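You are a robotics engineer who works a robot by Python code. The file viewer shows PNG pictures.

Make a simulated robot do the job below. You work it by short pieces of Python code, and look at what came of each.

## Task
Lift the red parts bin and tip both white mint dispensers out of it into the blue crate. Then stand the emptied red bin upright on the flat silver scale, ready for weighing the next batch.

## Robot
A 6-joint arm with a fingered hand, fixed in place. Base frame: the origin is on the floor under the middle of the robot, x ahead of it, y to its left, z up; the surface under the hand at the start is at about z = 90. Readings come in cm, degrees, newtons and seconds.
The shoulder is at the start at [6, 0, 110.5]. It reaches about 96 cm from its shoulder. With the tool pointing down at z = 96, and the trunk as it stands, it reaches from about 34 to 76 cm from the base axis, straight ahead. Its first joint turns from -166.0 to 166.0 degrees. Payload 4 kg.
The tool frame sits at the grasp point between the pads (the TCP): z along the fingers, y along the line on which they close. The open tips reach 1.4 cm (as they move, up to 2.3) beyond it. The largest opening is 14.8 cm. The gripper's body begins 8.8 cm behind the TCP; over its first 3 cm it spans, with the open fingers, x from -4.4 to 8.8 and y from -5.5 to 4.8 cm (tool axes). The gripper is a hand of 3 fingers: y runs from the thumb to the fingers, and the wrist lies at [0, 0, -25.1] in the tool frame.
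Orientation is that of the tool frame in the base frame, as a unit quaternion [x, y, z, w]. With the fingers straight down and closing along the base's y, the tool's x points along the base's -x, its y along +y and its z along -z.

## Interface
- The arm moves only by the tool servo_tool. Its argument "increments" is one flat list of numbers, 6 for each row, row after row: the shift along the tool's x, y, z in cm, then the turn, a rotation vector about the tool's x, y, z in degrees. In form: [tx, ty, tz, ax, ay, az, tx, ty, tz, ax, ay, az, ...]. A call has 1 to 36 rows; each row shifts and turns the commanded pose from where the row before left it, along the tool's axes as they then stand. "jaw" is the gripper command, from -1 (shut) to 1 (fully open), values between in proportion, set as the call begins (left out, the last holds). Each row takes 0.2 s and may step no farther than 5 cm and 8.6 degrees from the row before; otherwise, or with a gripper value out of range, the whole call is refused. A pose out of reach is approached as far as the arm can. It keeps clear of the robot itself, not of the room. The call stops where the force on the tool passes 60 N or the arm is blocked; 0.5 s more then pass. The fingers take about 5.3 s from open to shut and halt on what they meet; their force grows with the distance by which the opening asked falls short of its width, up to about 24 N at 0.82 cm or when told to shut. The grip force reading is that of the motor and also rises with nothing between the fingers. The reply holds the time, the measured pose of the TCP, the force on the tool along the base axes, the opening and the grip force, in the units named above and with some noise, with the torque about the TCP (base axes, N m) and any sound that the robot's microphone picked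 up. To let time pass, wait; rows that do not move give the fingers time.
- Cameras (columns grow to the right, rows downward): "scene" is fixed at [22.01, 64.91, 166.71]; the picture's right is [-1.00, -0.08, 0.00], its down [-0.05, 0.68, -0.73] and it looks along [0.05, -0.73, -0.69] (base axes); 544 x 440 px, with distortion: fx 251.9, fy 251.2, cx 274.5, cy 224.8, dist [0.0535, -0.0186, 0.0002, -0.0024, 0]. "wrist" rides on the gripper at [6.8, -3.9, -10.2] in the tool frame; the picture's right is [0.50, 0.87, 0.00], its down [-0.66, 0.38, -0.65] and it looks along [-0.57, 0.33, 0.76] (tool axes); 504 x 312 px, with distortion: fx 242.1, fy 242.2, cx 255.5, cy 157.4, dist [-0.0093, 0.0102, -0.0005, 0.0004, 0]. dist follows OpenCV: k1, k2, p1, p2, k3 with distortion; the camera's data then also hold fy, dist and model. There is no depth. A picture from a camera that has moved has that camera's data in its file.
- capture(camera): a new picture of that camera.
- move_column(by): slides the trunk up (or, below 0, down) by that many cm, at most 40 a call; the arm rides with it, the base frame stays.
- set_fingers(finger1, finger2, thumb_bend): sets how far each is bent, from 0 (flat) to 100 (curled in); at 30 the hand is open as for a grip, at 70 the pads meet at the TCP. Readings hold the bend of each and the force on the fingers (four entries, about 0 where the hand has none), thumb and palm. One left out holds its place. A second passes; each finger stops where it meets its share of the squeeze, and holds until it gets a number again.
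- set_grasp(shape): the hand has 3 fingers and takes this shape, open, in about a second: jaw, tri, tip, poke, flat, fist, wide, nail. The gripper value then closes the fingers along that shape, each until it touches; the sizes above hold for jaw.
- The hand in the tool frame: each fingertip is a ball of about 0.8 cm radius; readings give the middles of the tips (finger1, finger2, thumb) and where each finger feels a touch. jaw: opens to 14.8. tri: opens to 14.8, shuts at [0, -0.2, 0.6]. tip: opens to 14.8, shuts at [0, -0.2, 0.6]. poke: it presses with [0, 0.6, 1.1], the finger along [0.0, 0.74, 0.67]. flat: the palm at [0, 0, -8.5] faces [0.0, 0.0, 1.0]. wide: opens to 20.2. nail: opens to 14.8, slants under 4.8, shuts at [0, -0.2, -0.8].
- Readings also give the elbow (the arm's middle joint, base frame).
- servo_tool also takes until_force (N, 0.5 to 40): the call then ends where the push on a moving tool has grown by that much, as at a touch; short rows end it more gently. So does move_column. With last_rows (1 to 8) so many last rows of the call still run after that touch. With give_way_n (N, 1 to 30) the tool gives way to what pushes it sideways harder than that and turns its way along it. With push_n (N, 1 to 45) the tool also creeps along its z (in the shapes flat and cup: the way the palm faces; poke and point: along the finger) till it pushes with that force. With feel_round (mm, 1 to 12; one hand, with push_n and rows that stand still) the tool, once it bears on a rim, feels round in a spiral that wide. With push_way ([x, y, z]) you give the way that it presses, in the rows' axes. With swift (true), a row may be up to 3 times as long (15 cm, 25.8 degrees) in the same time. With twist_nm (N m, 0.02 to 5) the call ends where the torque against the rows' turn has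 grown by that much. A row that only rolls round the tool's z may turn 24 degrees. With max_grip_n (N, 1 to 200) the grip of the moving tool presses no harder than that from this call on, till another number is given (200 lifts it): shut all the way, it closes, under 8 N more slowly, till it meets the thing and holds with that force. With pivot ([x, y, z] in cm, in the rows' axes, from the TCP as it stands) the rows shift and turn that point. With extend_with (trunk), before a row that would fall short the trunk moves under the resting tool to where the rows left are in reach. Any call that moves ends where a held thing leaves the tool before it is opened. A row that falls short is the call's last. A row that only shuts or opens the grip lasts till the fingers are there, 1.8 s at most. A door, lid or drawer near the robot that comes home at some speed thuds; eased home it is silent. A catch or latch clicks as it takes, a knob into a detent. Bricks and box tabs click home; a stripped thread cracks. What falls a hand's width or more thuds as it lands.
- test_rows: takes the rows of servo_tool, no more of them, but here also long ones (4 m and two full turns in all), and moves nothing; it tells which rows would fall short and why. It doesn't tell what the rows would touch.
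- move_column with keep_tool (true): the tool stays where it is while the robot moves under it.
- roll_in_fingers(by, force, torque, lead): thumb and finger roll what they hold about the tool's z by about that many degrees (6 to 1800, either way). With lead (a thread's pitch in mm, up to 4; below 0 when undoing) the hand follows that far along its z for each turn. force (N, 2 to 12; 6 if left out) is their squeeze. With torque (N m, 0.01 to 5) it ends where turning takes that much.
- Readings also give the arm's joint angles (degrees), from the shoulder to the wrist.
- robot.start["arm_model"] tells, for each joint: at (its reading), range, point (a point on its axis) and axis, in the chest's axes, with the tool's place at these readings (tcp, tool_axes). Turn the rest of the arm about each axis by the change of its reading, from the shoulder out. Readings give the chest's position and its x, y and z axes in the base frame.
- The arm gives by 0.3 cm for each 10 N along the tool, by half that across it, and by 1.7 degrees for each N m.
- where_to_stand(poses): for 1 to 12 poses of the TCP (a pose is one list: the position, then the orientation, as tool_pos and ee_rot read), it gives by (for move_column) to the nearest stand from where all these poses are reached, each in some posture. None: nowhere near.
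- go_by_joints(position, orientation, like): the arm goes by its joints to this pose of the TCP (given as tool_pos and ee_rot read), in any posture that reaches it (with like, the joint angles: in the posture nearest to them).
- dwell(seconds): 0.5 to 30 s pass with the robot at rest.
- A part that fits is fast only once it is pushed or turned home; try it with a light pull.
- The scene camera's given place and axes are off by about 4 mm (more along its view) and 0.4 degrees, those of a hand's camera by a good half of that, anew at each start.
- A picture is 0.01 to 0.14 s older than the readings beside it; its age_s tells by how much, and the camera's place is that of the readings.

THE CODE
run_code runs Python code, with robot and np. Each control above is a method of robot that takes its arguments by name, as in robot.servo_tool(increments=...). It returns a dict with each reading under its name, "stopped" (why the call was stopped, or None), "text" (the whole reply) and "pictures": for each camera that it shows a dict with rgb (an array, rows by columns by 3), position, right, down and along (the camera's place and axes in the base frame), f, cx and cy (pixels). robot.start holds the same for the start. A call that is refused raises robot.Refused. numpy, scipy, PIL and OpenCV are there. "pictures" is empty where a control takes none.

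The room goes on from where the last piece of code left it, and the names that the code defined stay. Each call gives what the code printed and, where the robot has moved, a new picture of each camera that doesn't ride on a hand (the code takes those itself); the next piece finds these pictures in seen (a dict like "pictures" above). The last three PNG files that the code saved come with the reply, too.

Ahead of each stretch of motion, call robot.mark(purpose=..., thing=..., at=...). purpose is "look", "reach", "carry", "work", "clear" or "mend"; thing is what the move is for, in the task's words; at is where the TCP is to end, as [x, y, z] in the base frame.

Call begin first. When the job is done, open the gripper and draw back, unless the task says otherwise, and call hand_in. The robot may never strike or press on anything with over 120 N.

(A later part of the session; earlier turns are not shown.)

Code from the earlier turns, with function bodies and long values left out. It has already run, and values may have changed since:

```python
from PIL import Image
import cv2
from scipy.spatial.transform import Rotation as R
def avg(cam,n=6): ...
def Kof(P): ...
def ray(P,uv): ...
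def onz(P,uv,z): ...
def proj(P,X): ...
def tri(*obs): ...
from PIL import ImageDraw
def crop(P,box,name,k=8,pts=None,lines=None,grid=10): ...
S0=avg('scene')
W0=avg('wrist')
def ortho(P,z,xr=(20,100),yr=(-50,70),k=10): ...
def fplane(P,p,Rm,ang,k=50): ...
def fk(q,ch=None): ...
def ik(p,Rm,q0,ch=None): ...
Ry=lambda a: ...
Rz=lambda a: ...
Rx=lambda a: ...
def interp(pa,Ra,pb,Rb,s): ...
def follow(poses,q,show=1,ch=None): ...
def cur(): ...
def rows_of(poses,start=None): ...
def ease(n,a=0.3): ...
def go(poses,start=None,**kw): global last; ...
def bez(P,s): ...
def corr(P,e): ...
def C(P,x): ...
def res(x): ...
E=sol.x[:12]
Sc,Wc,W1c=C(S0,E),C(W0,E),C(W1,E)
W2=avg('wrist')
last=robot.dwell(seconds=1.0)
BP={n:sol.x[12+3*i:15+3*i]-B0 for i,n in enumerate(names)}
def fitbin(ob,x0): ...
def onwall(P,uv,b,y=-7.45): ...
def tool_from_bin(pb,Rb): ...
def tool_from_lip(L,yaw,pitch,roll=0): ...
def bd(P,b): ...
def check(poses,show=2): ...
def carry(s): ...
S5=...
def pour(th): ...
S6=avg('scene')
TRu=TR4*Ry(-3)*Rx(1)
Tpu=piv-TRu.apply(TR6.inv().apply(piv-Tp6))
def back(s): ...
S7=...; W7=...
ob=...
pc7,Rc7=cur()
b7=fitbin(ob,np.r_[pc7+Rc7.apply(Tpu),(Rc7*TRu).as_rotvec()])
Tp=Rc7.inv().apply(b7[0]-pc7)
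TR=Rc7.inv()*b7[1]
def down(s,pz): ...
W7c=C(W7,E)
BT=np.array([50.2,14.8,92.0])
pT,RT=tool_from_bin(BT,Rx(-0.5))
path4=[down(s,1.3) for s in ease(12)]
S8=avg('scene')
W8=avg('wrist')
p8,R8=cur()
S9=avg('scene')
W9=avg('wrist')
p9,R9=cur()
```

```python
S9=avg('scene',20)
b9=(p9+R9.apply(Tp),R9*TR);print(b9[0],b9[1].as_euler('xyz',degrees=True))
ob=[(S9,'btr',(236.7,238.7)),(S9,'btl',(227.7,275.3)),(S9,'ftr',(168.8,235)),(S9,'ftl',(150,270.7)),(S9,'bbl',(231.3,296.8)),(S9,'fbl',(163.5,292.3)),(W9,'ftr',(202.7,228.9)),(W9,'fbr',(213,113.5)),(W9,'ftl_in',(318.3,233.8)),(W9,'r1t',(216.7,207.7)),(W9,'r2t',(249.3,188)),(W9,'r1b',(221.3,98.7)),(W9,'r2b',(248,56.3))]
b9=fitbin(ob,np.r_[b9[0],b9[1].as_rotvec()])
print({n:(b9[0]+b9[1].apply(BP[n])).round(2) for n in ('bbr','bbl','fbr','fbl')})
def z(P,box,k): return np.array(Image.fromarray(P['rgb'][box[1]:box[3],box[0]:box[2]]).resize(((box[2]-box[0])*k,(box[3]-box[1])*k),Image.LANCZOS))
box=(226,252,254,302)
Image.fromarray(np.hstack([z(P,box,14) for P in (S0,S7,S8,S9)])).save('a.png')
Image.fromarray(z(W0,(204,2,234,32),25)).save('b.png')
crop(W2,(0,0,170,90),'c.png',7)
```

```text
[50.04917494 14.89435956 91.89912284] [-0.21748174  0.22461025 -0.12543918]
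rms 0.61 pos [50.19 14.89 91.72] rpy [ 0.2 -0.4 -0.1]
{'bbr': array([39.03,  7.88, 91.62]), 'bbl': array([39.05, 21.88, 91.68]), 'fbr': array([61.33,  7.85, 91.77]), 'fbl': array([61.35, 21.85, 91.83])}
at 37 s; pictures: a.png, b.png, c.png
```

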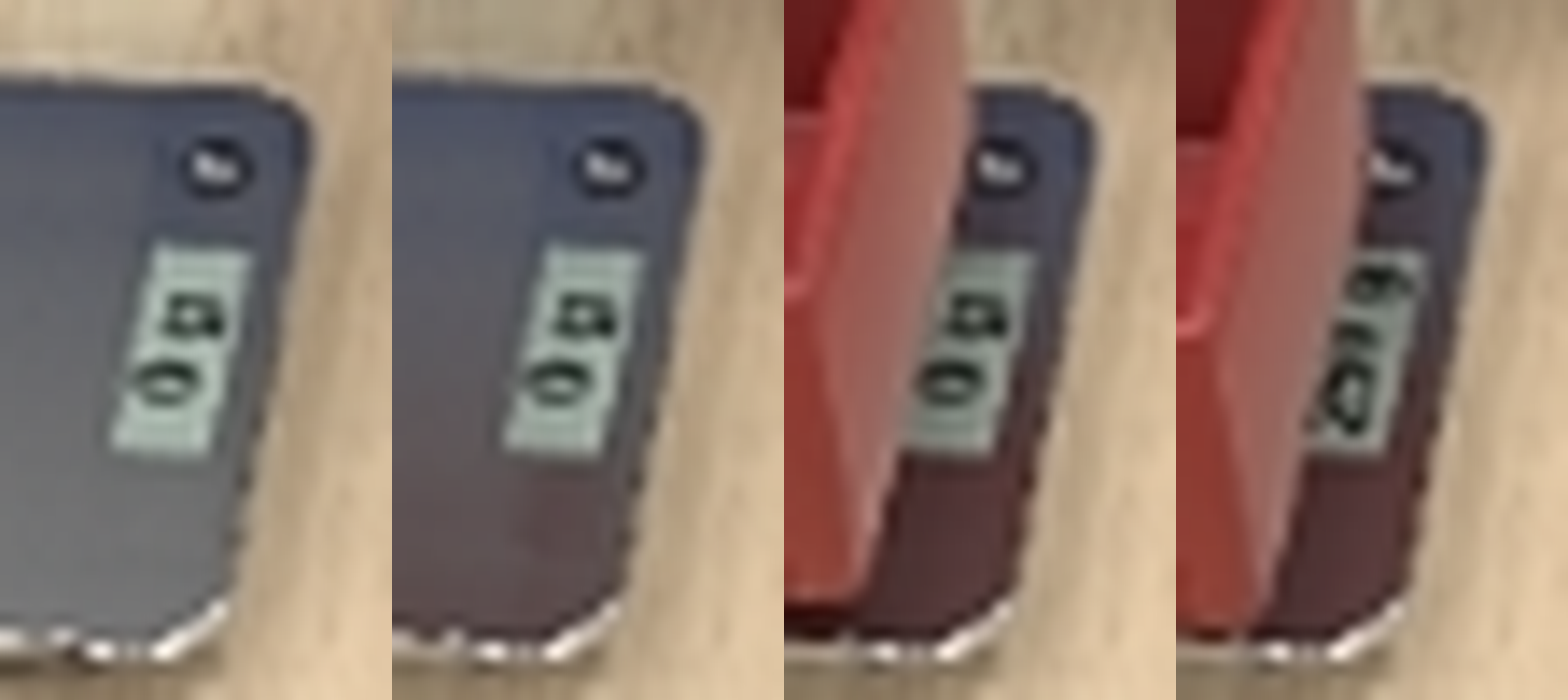

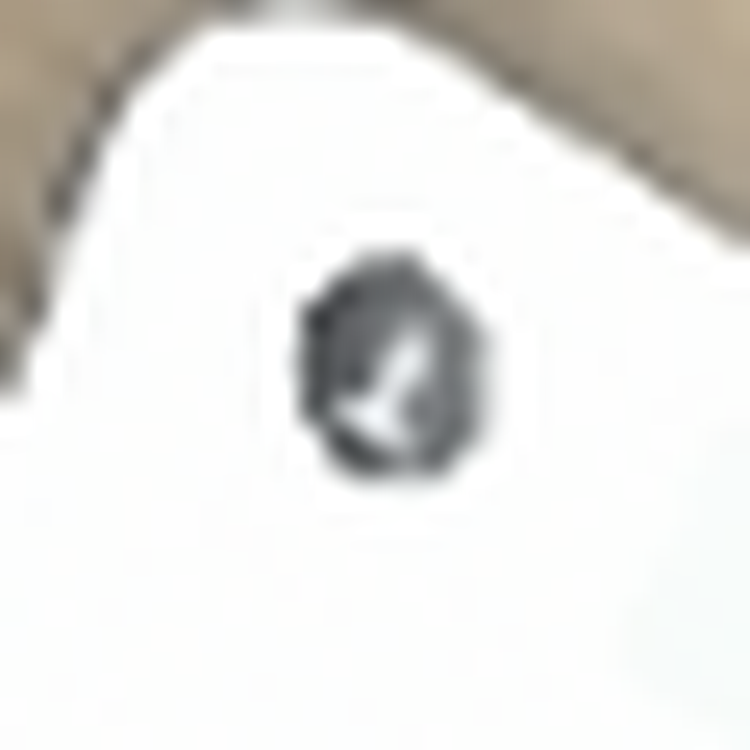

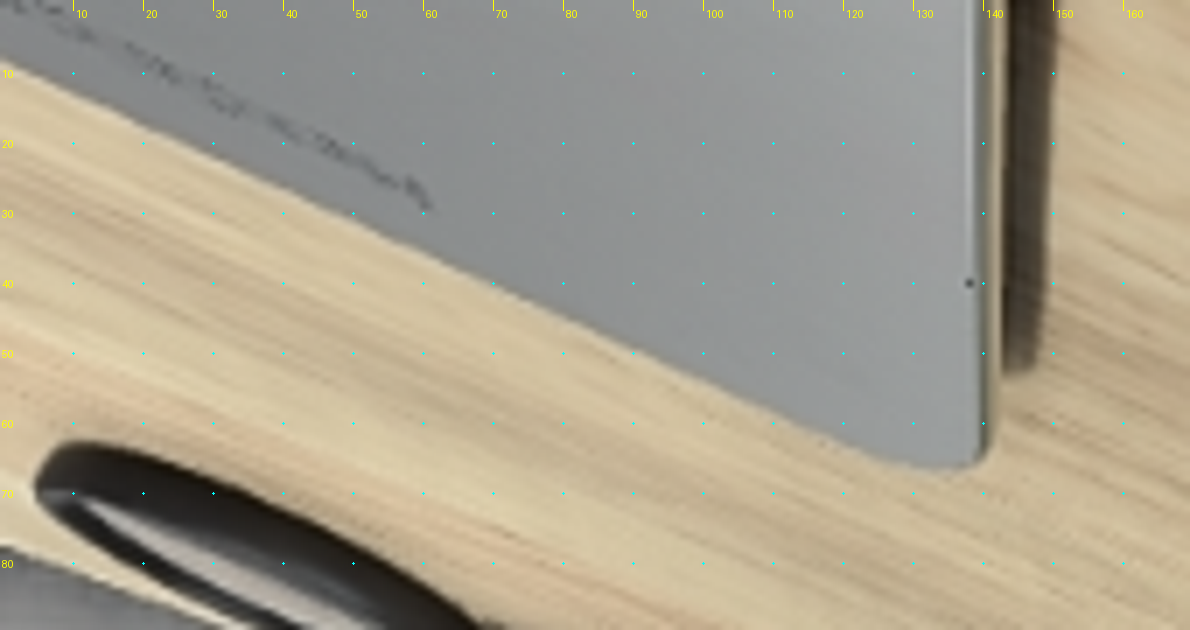

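```python
for n,P in (('S0',S0),('S5',S5),('S6',S6),('S7',S7),('S8',S8),('S9',S9)):
    a=P['rgb'][260:268,239:244].astype(float).mean(2);w_=np.clip(a-85,0,None)
    vv,uu=np.mgrid[260:268,239:244];print(n,((w_*uu).sum()/w_.sum()).round(2),((w_*vv).sum()/w_.sum()).round(2),w_.sum().round())
for P in (S7,S8,S9): print(P['rgb'][259:269,236:246].mean(2).astype(int))
print(proj(Sc,[[37.93,8.6,92.08],[37.93,8.6,91.88]]))
def orth(P,z,xr,yr,k=40):
    xs=np.arange(xr[1],xr[0],-1/k); ys=np.arange(yr[1],yr[0],-1/k);X,Y=np.meshgrid(xs,ys,indexing='ij')
    uv=proj(C(P,E),np.stack([X.ravel(),Y.ravel(),np.full(X.size,z)],1)).astype(np.float32).reshape(*X.shape,2)
    return cv2.remap(P['rgb'],uv[...,0],uv[...,1],cv2.INTER_CUBIC),xs
ims=[]
for P in (S0,S6,S7):
    im,xs=orth(P,91.8,(34,59),(4,24),25);im=np.clip((im.astype(float)-60)*3,0,255).astype(np.uint8);I=Image.fromarray(im);d=ImageDraw.Draw(I)
    for x in range(35,59): d.text((0,(59-x)*25-5),str(x),fill=(255,0,0))
    ims.append(np.array(I))
Image.fromarray(np.hstack(ims)).save('a.png')
Image.fromarray(orth(S9,91.8,(34,43),(5,23),50)[0]).save('b.png')
```

```text
S0 240.74 263.74 226.0
S5 240.72 263.57 309.0
S6 240.8 263.69 342.0
S7 240.68 263.61 173.0
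S8 240.45 263.12 166.0
S9 240.08 263.04 225.0
[[ 77  77  77  77  77  77  76  78  75  75]
 [ 82  82  81  82  82  81  81  83  81  81]
 [ 83  83  84  84  84  84  83  84  84  83]
 [ 85  76  85  76  58  34  40  70  84  80]
 [ 87  78  76  63 143  97  75  51  79  82]
 [ 87  81  75  63 114 126 115  49  78  84]
 [ 86  84  83  64  45  49  46  66  86  85]
 [ 86  85  85  83  76  82  80  85  86  85]
 [ 86  85  84  83  84  84  84  85  84  85]
 [ 83  83  81  81  82  80  81  83  85  83]]
[[119 126 129  96  62  66  68  68  67  69]
 [120 126 128  98  64  69  71  71  74  75]
 [121 125 128  97  63  68  72  73  75  78]
 [122 128 124  75  46  32  37  63  76  77]
 [123 127 120  57 134  93  75  48  70  79]
 [124 128 113  52 104 120 113  48  70  79]
 [125 130 103  47  42  49  47  58  74  79]
 [125 131  79  62  59  60  66  70  76  79]
 [126 129  50  61  64  65  70  71  76  79]
 [126 119  57  58  58  61  68  71  77  77]]
[[112 118 126  99  60  65  65  65  65  66]
 [114 119 125 100  62  67  68  69  72  72]
 [114 119 123 102  63  66  69  70  73  75]
 [114 119 122 106  61  37  46  67  74  75]
 [115 120 121  93 135  62  52  44  68  75]
 [115 120 121  97 119 126 109  47  67  74]
 [116 120 120  81  41  45  55  61  71  74]
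 [117 122 118  75  49  56  64  67  71  74]
 [116 120 111  61  60  63  64  66  71  75]
 [118 120 104  48  55  59  63  66  72  74]]
[[241.01291304 263.33977639]
 [241.05898668 263.67669511]]
at 37 s; pictures: a.png, b.png
```

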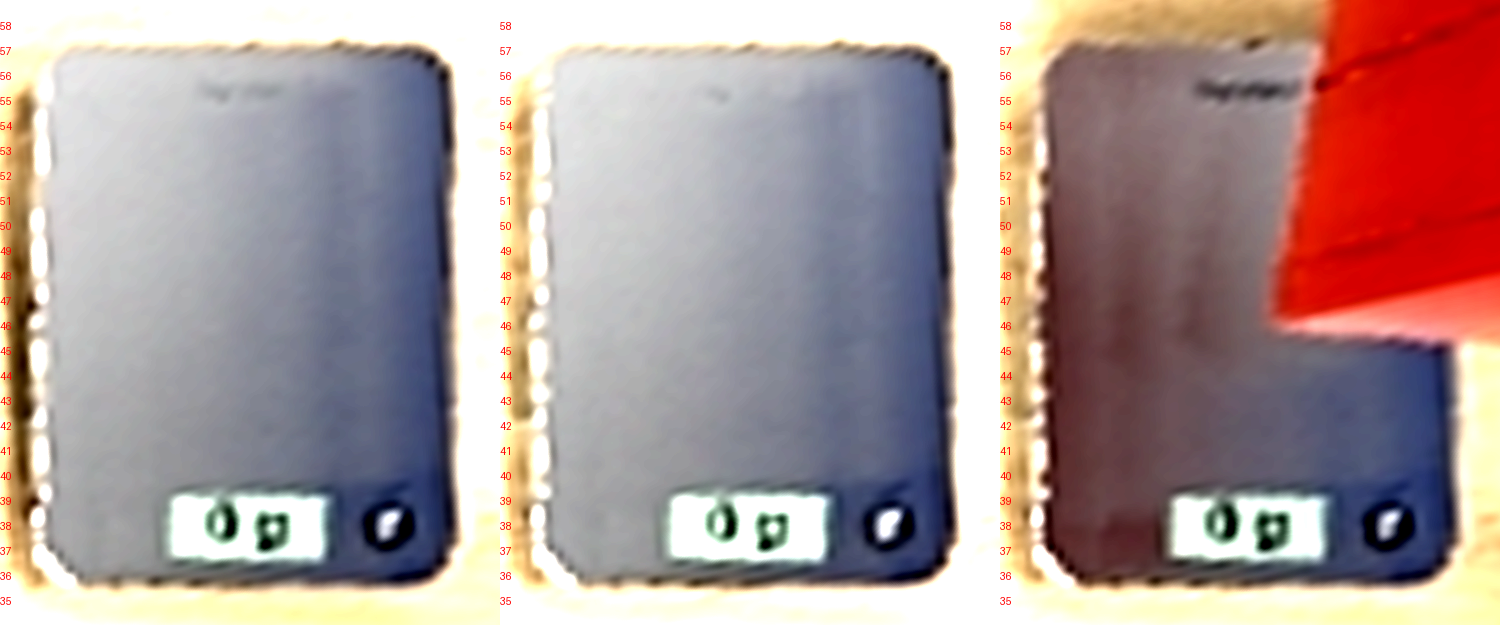

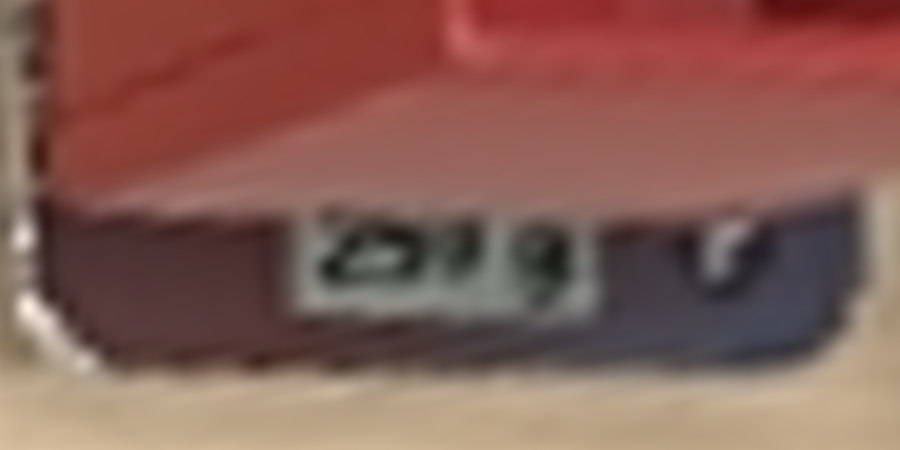

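```python
p9,R9=cur();pm=p9+[1.2,-0.2,0.9]
robot.mark(purpose='mend',thing='red bin, off the tare button of the scale',at=pm.tolist())
go([(bez([p9,p9+[0,0,1.3],pm],s),R9) for s in ease(5,0.3)])
S10=avg('scene',12)
Image.fromarray(orth(S10,91.8,(34,43),(5,23),50)[0]).save('a.png')
crop(S10,(130,170,290,320),'b.png',7)
print(S10['rgb'][259:269,236:246].mean(2).astype(int))
```

```text
rows 5 max 0.52 0.0
t: 38.6
tool_pos: [50.95, 6.54, 102.37]
ee_rot: [0.025, 0.976, 0.117, 0.184]
wrist_force: [-0.3, 0.6, -3.7]
wrist_torque: [-0.26, -0.01, 0.0]
width: 1.2
grip_force: 21.5
shape: fingers
bend: [61.0, 60.0, 72.0]
finger forces: [10.2, 10.6, 0.0, 0.0, 20.9, 0.0]
fingertips: [[1.6, 1.35, 0.99], [-1.71, 1.74, 0.97], [0.1, 0.3, -0.85]]
touch: [[3.96, 1.72, -4.19], [-3.13, 1.73, -1.63], [0.5, 0.93, -0.26]]
joint angles: [-1.6, 14.9, 0.0, 127.2, 32.8, 22.7, -125.7]
elbow: [19.58, 0.34, 147.7]
joints allow a turn about the tool's z of: [300.0, -50.0]
trunk travel left (down, up): [-53.6, 5.4]
chest position: [-0.06, -0.0, 110.5]
chest axes: [[1.0, 0.0, -0.0004], [0.0, 1.0, -0.0005], [0.0004, 0.0005, 1.0]]
[[ 73  65  69  68  70  72  72  70  68  69]
 [ 77  68  71  71  73  75  76  74  75  73]
 [ 78  67  70  70  72  76  76  77  76  76]
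 [ 75  67  69  62  54  35  41  63  77  76]
 [ 64  67  67  58 147 102  80  50  72  79]
 [ 57  66  65  59 117 131 122  50  70  78]
 [ 61  67  67  54  46  55  50  61  75  76]
 [ 62  67  69  70  65  67  74  74  77  77]
 [ 62  67  68  72  74  73  76  74  76  76]
 [ 62  65  64  68  70  70  73  72  76  75]]
at 39 s; pictures: scene, a.png, b.png
```

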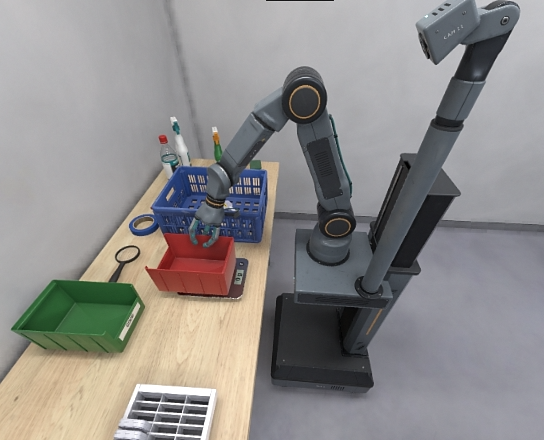

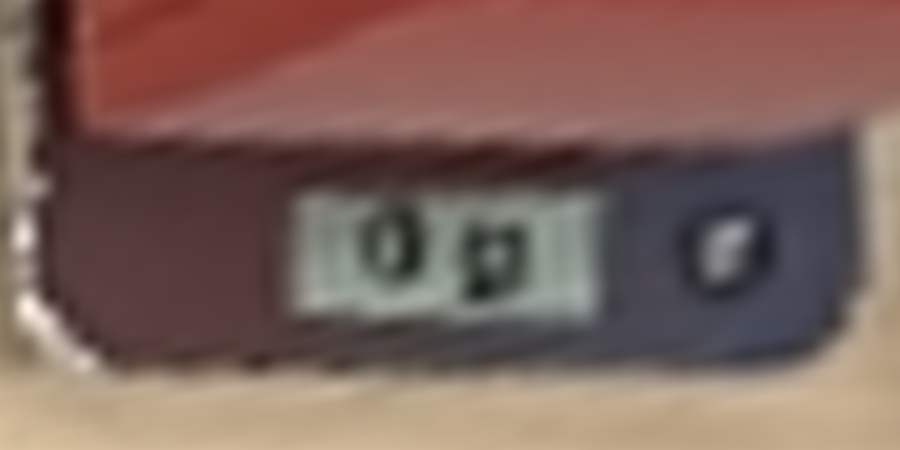

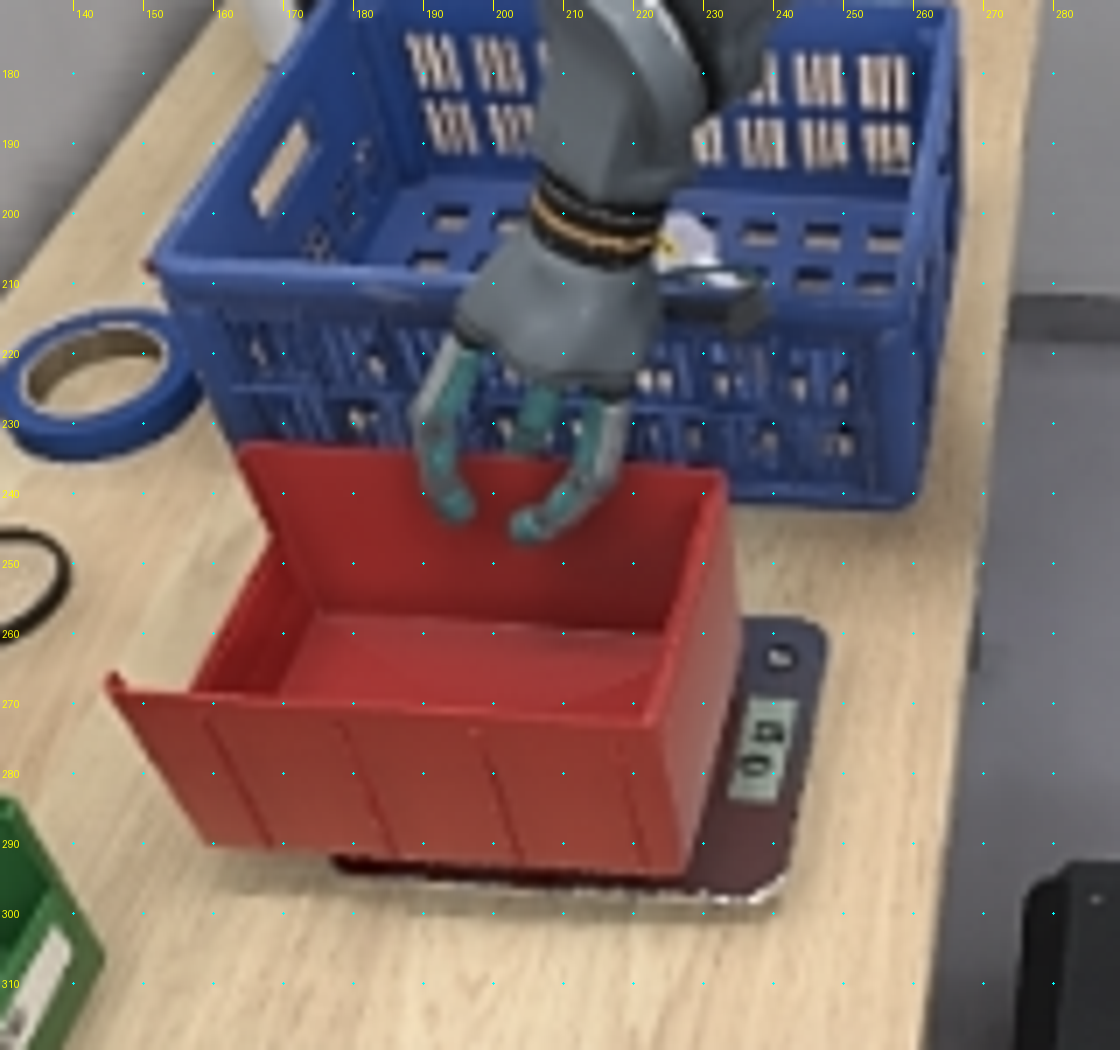

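```python
p10,R10=cur()
robot.mark(purpose='carry',thing='emptied red bin onto the flat silver scale',at=(p10-[0.15,0,0.9]).tolist())
go([(p10-[min(0.15,0.05*i),0,0.25*i],R10) for i in range(1,8)],until_force=3.0)
if last['stopped'] and 'heard' not in last['text']:
    robot.mark(purpose='clear',thing='red parts bin',at=list(map(float,last['tool_pos'])))
    last=robot.set_fingers(finger1=47,finger2=47,thumb_bend=62);print(last['text'])
S11=avg('scene',12);W11=avg('wrist')
Image.fromarray(orth(S11,91.8,(34,43),(5,23),50)[0]).save('a.png')
crop(S11,(130,170,290,320),'b.png',7)
crop(W11,(0,0,504,312),'c.png',3,grid=20)
```

```text
rows 7 max 0.25 0.0
t: 40.3
tool_pos: [50.87, 6.42, 101.49]
ee_rot: [0.025, 0.975, 0.117, 0.185]
wrist_force: [0.0, -0.8, -2.1]
wrist_torque: [-0.32, -0.04, 0.02]
width: 1.21
grip_force: 21.7
shape: fingers
bend: [61.0, 60.0, 74.0]
finger forces: [10.3, 10.7, 0.0, 0.0, 21.6, 0.1]
fingertips: [[1.65, 1.5, 1.02], [-1.71, 1.74, 0.97], [0.1, 0.3, -0.85]]
touch: [[3.91, 1.73, -4.2], [-3.13, 1.73, -1.5], [0.48, 0.91, -0.14]]
joint angles: [-1.5, 15.8, 0.0, 128.2, 36.9, 21.1, -129.3]
elbow: [20.31, 0.46, 146.89]
joints allow a turn about the tool's z of: [300.0, -40.0]
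trunk travel left (down, up): [-53.6, 5.4]
chest position: [-0.07, -0.0, 110.5]
chest axes: [[1.0, 0.0, -0.0003], [0.0, 1.0, -0.0004], [0.0003, 0.0004, 1.0]]
stopped in row 6: the force on the tool changed by as much as was asked; the commanded pose now lies on the row's line, as far along as the tool got
t: 41.7
tool_pos: [50.93, 6.42, 101.51]
ee_rot: [0.024, 0.976, 0.114, 0.184]
wrist_force: [0.1, 0.2, 0.4]
mean force: [-0.03, 0.24, -0.5]
wrist_torque: [-0.02, 0.01, 0.02]
width: 4.92
grip_force: 0.1
shape: fingers
bend: [47.0, 47.0, 62.0]
finger forces: [0.0, 0.0, 0.0, 0.1, 0.0, 0.1]
fingertips: [[4.22, 2.64, 0.71], [-4.23, 2.43, 0.64], [-0.04, -2.18, 0.49]]
joint angles: [-1.7, 15.8, 0.0, 128.3, 36.0, 20.8, -128.3]
elbow: [20.16, 0.43, 147.36]
trunk travel left (down, up): [-53.6, 5.4]
chest position: [-0.07, -0.0, 110.5]
chest axes: [[1.0, 0.0, -0.0002], [0.0, 1.0, -0.0004], [0.0002, 0.0004, 1.0]]
at 42 s; pictures: scene, a.png, b.png, c.png
```

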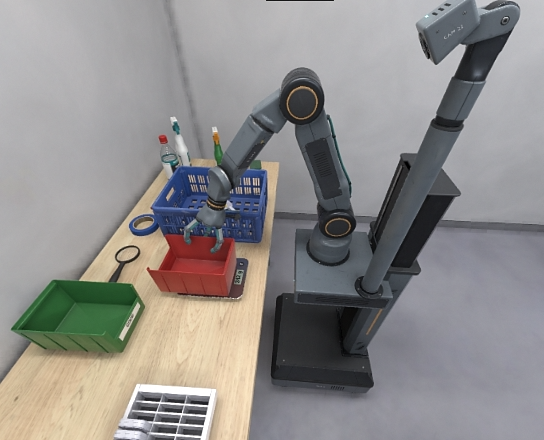

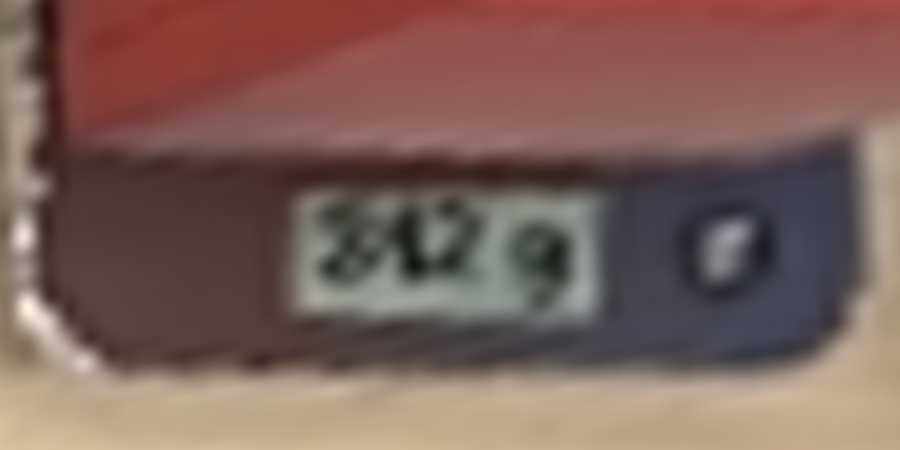

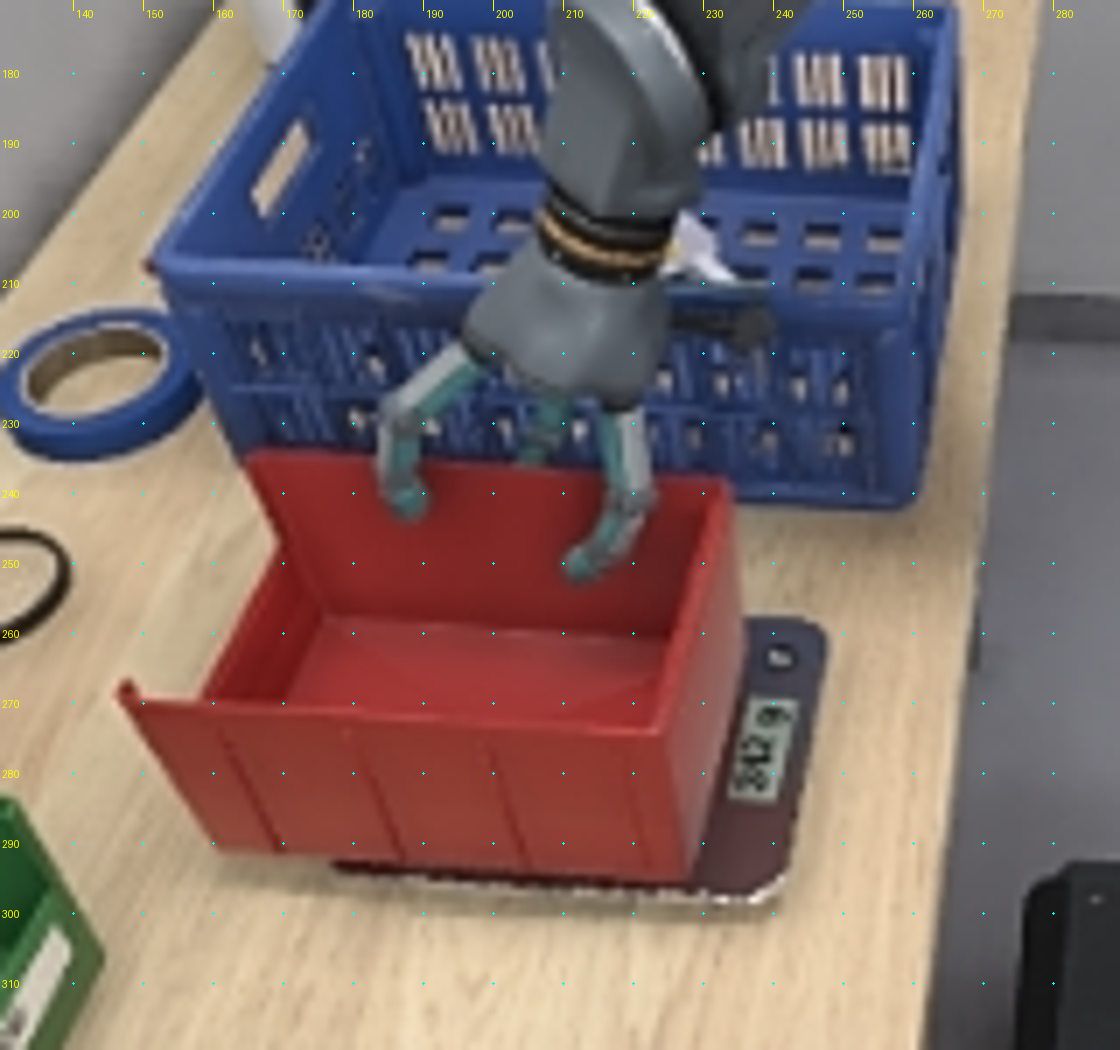

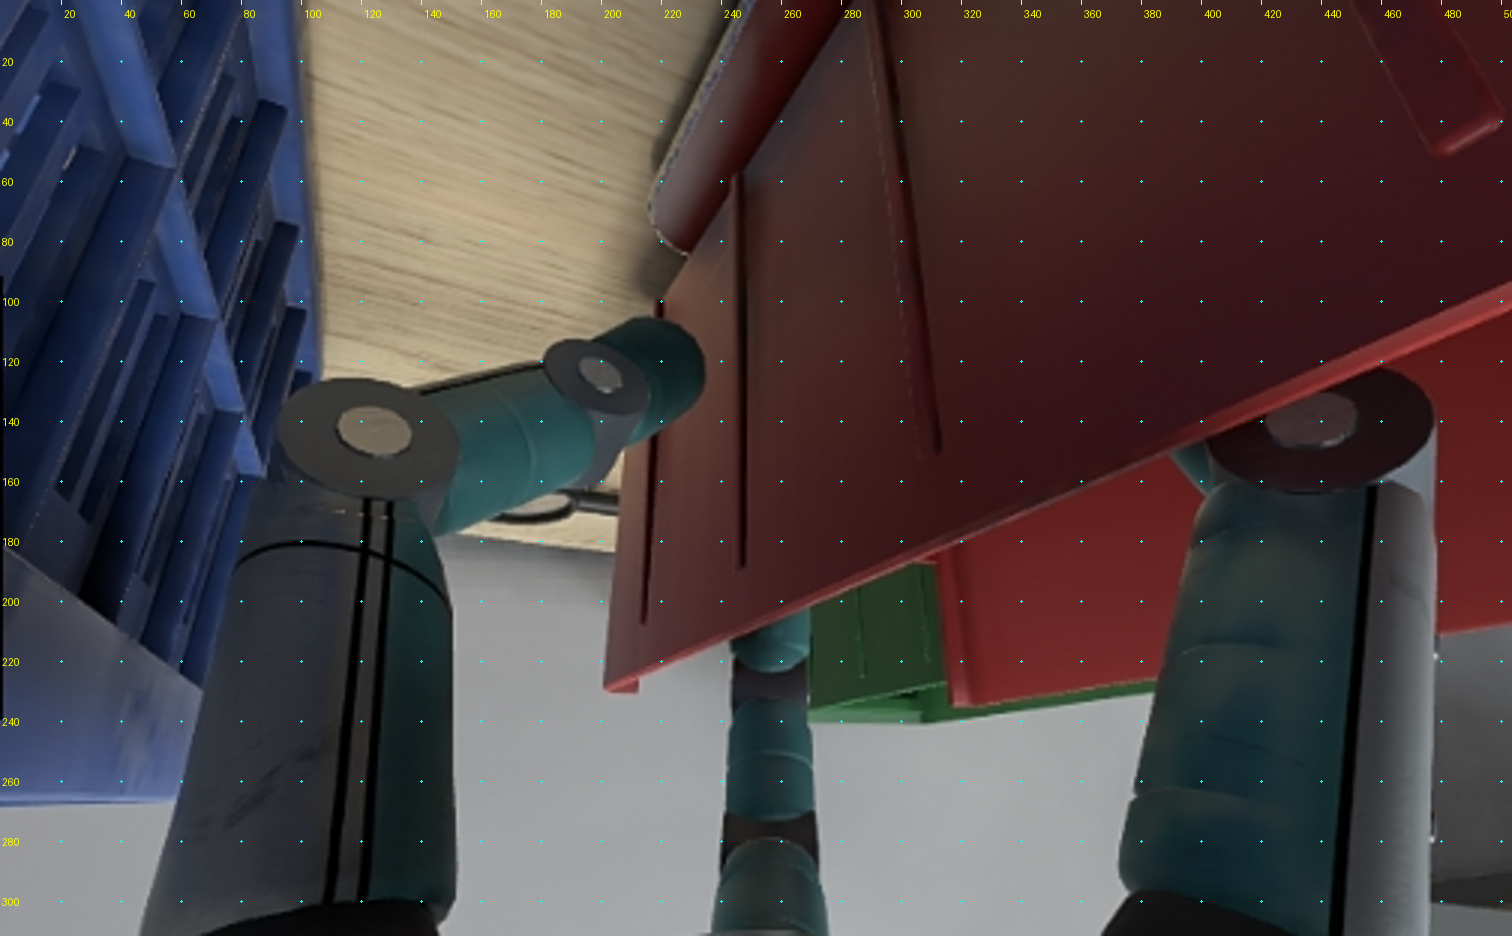

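```python
p11,R11=cur();pu=p11+[-1.5,0.9,8.5];pf=np.array([42,8,127.])
robot.mark(purpose='clear',thing='red parts bin',at=pf.tolist())
go([(bez([p11,p11+[-0.3,0.9,2.5],pu],s),R11) for s in (0.08,0.24,0.46,0.72,1.0)])
if not last['stopped']:
    pa,Ra=cur();go([(pa+(pf-pa)*s,Ra) for s in ease(10,0.3)],jaw=1)
S12=avg('scene',12);W12=avg('wrist')
crop(S12,(120,105,290,320),'a.png',6,grid=0)
crop(W12,(0,0,504,312),'b.png',3,grid=0)
Image.fromarray(np.hstack([S0['rgb'][100:,:290],S12['rgb'][100:,:290],np.clip(np.abs(S12['rgb'].astype(int)-S0['rgb'])*3,0,255).astype(np.uint8)[100:,:290]])).resize((1740,680),Image.LANCZOS).save('c.png')
fitbin([(S12,'btr',(233.6,238.1)),(S12,'btl',(224,274.3)),(S12,'ftr',(165.5,234.1)),(S12,'ftl',(146.3,269.5)),(S12,'bbl',(227.7,295.3)),(S12,'fbl',(160.5,291))],np.r_[BT,0,0,0])
```

```text
rows 5 max 3.14 0.0
t: 43.3
tool_pos: [49.3, 7.3, 109.97]
ee_rot: [0.023, 0.976, 0.114, 0.185]
wrist_force: [-0.1, -0.5, -0.5]
wrist_torque: [0.03, 0.03, 0.03]
width: 4.97
grip_force: 0.1
shape: fingers
bend: [47.0, 47.0, 62.0]
finger forces: [0.0, 0.0, 0.0, 0.1, 0.0, 0.0]
fingertips: [[4.42, 2.56, 0.49], [-4.44, 2.66, 0.57], [0.03, -2.24, 0.59]]
joint angles: [-3.3, 5.5, 0.0, 123.0, 13.0, 35.6, -110.0]
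elbow: [13.69, 0.65, 149.07]
joints allow a turn about the tool's z of: [280.0, -60.0]
trunk travel left (down, up): [-53.6, 5.4]
chest position: [-0.08, -0.0, 110.5]
chest axes: [[1.0, 0.0, -0.0002], [0.0, 1.0, -0.0004], [0.0002, 0.0004, 1.0]]
rows 10 max 2.65 0.0
t: 46.5
tool_pos: [42.21, 8.07, 127.12]
ee_rot: [0.023, 0.976, 0.114, 0.184]
wrist_force: [-0.5, 0.0, -0.5]
wrist_torque: [-0.05, 0.0, -0.03]
width: 14.71
grip_force: 0.1
shape: jaw
bend: [30.0, 30.0, 30.0]
finger forces: [0.0, 0.0, 0.0, 0.1, 0.0, 0.0]
fingertips: [[7.09, 4.06, 0.56], [-7.04, 4.13, 0.53], [-0.04, -8.24, 0.58]]
joint angles: [-5.7, -11.7, 0.0, 108.4, -8.2, 71.6, -105.0]
elbow: [1.93, -0.49, 150.0]
joints allow a turn about the tool's z of: [270.0, -60.0]
trunk travel left (down, up): [-53.6, 5.4]
chest position: [-0.12, -0.0, 110.5]
chest axes: [[1.0, 0.0, 0.0002], [0.0, 1.0, -0.0004], [-0.0002, 0.0004, 1.0]]
rms 0.31 pos [51.26 14.62 91.83] rpy [-0.4 -0.5 -0. ]
at 46 s; pictures: scene, a.png, b.png, c.png
```

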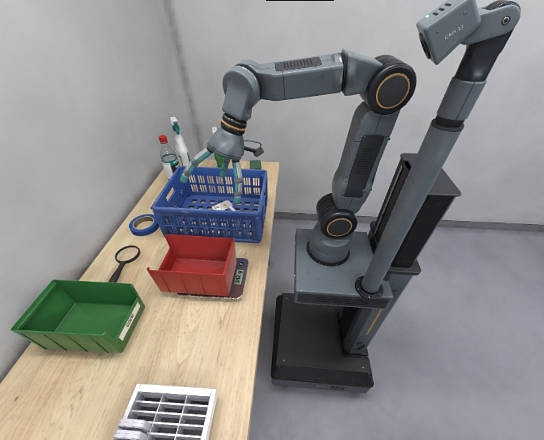

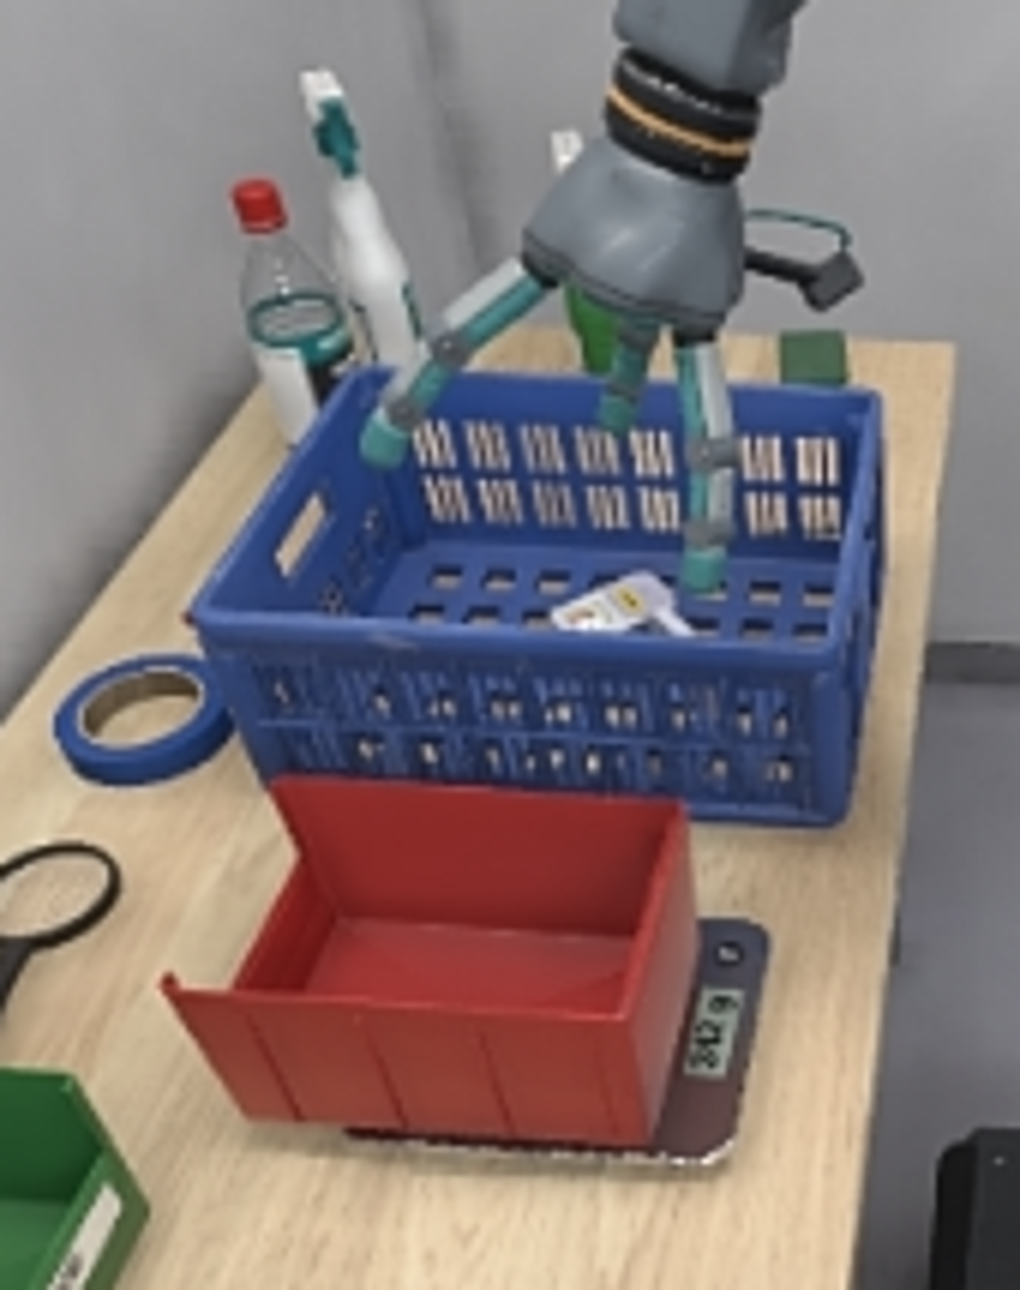

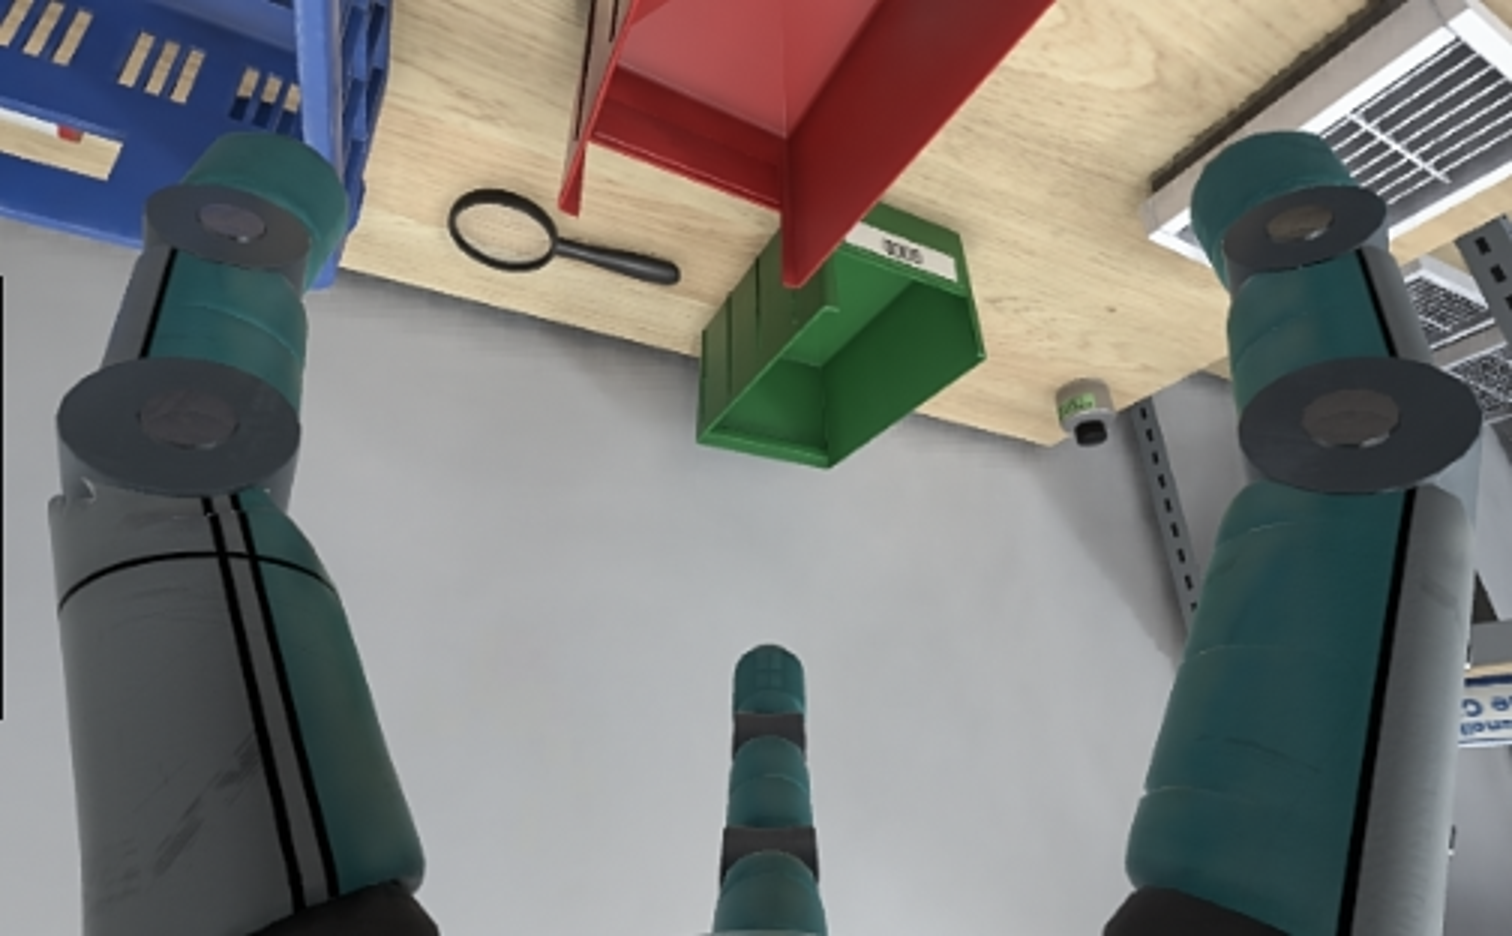

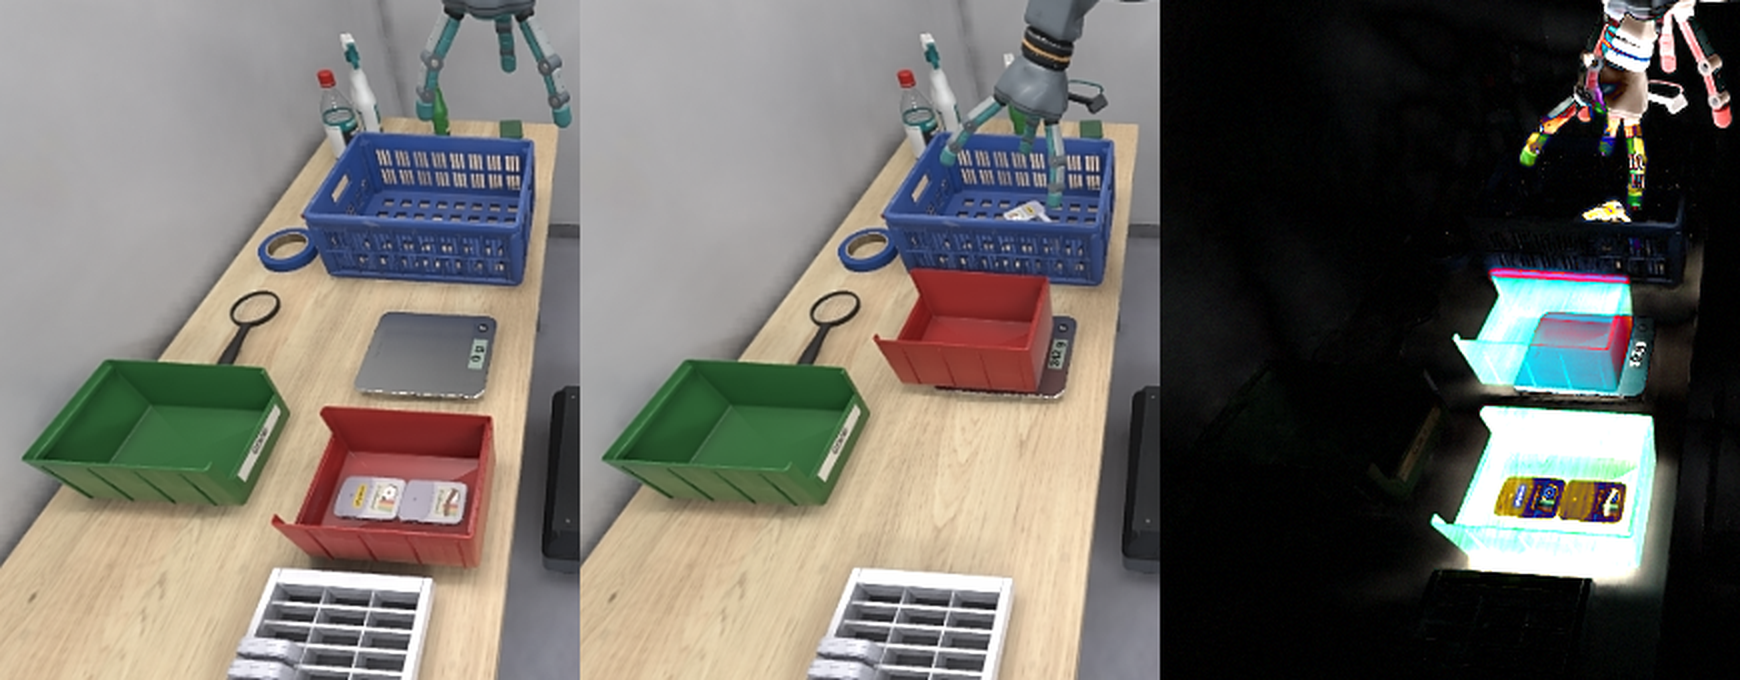

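Request:
hand_in()

```text
Handed in.
```

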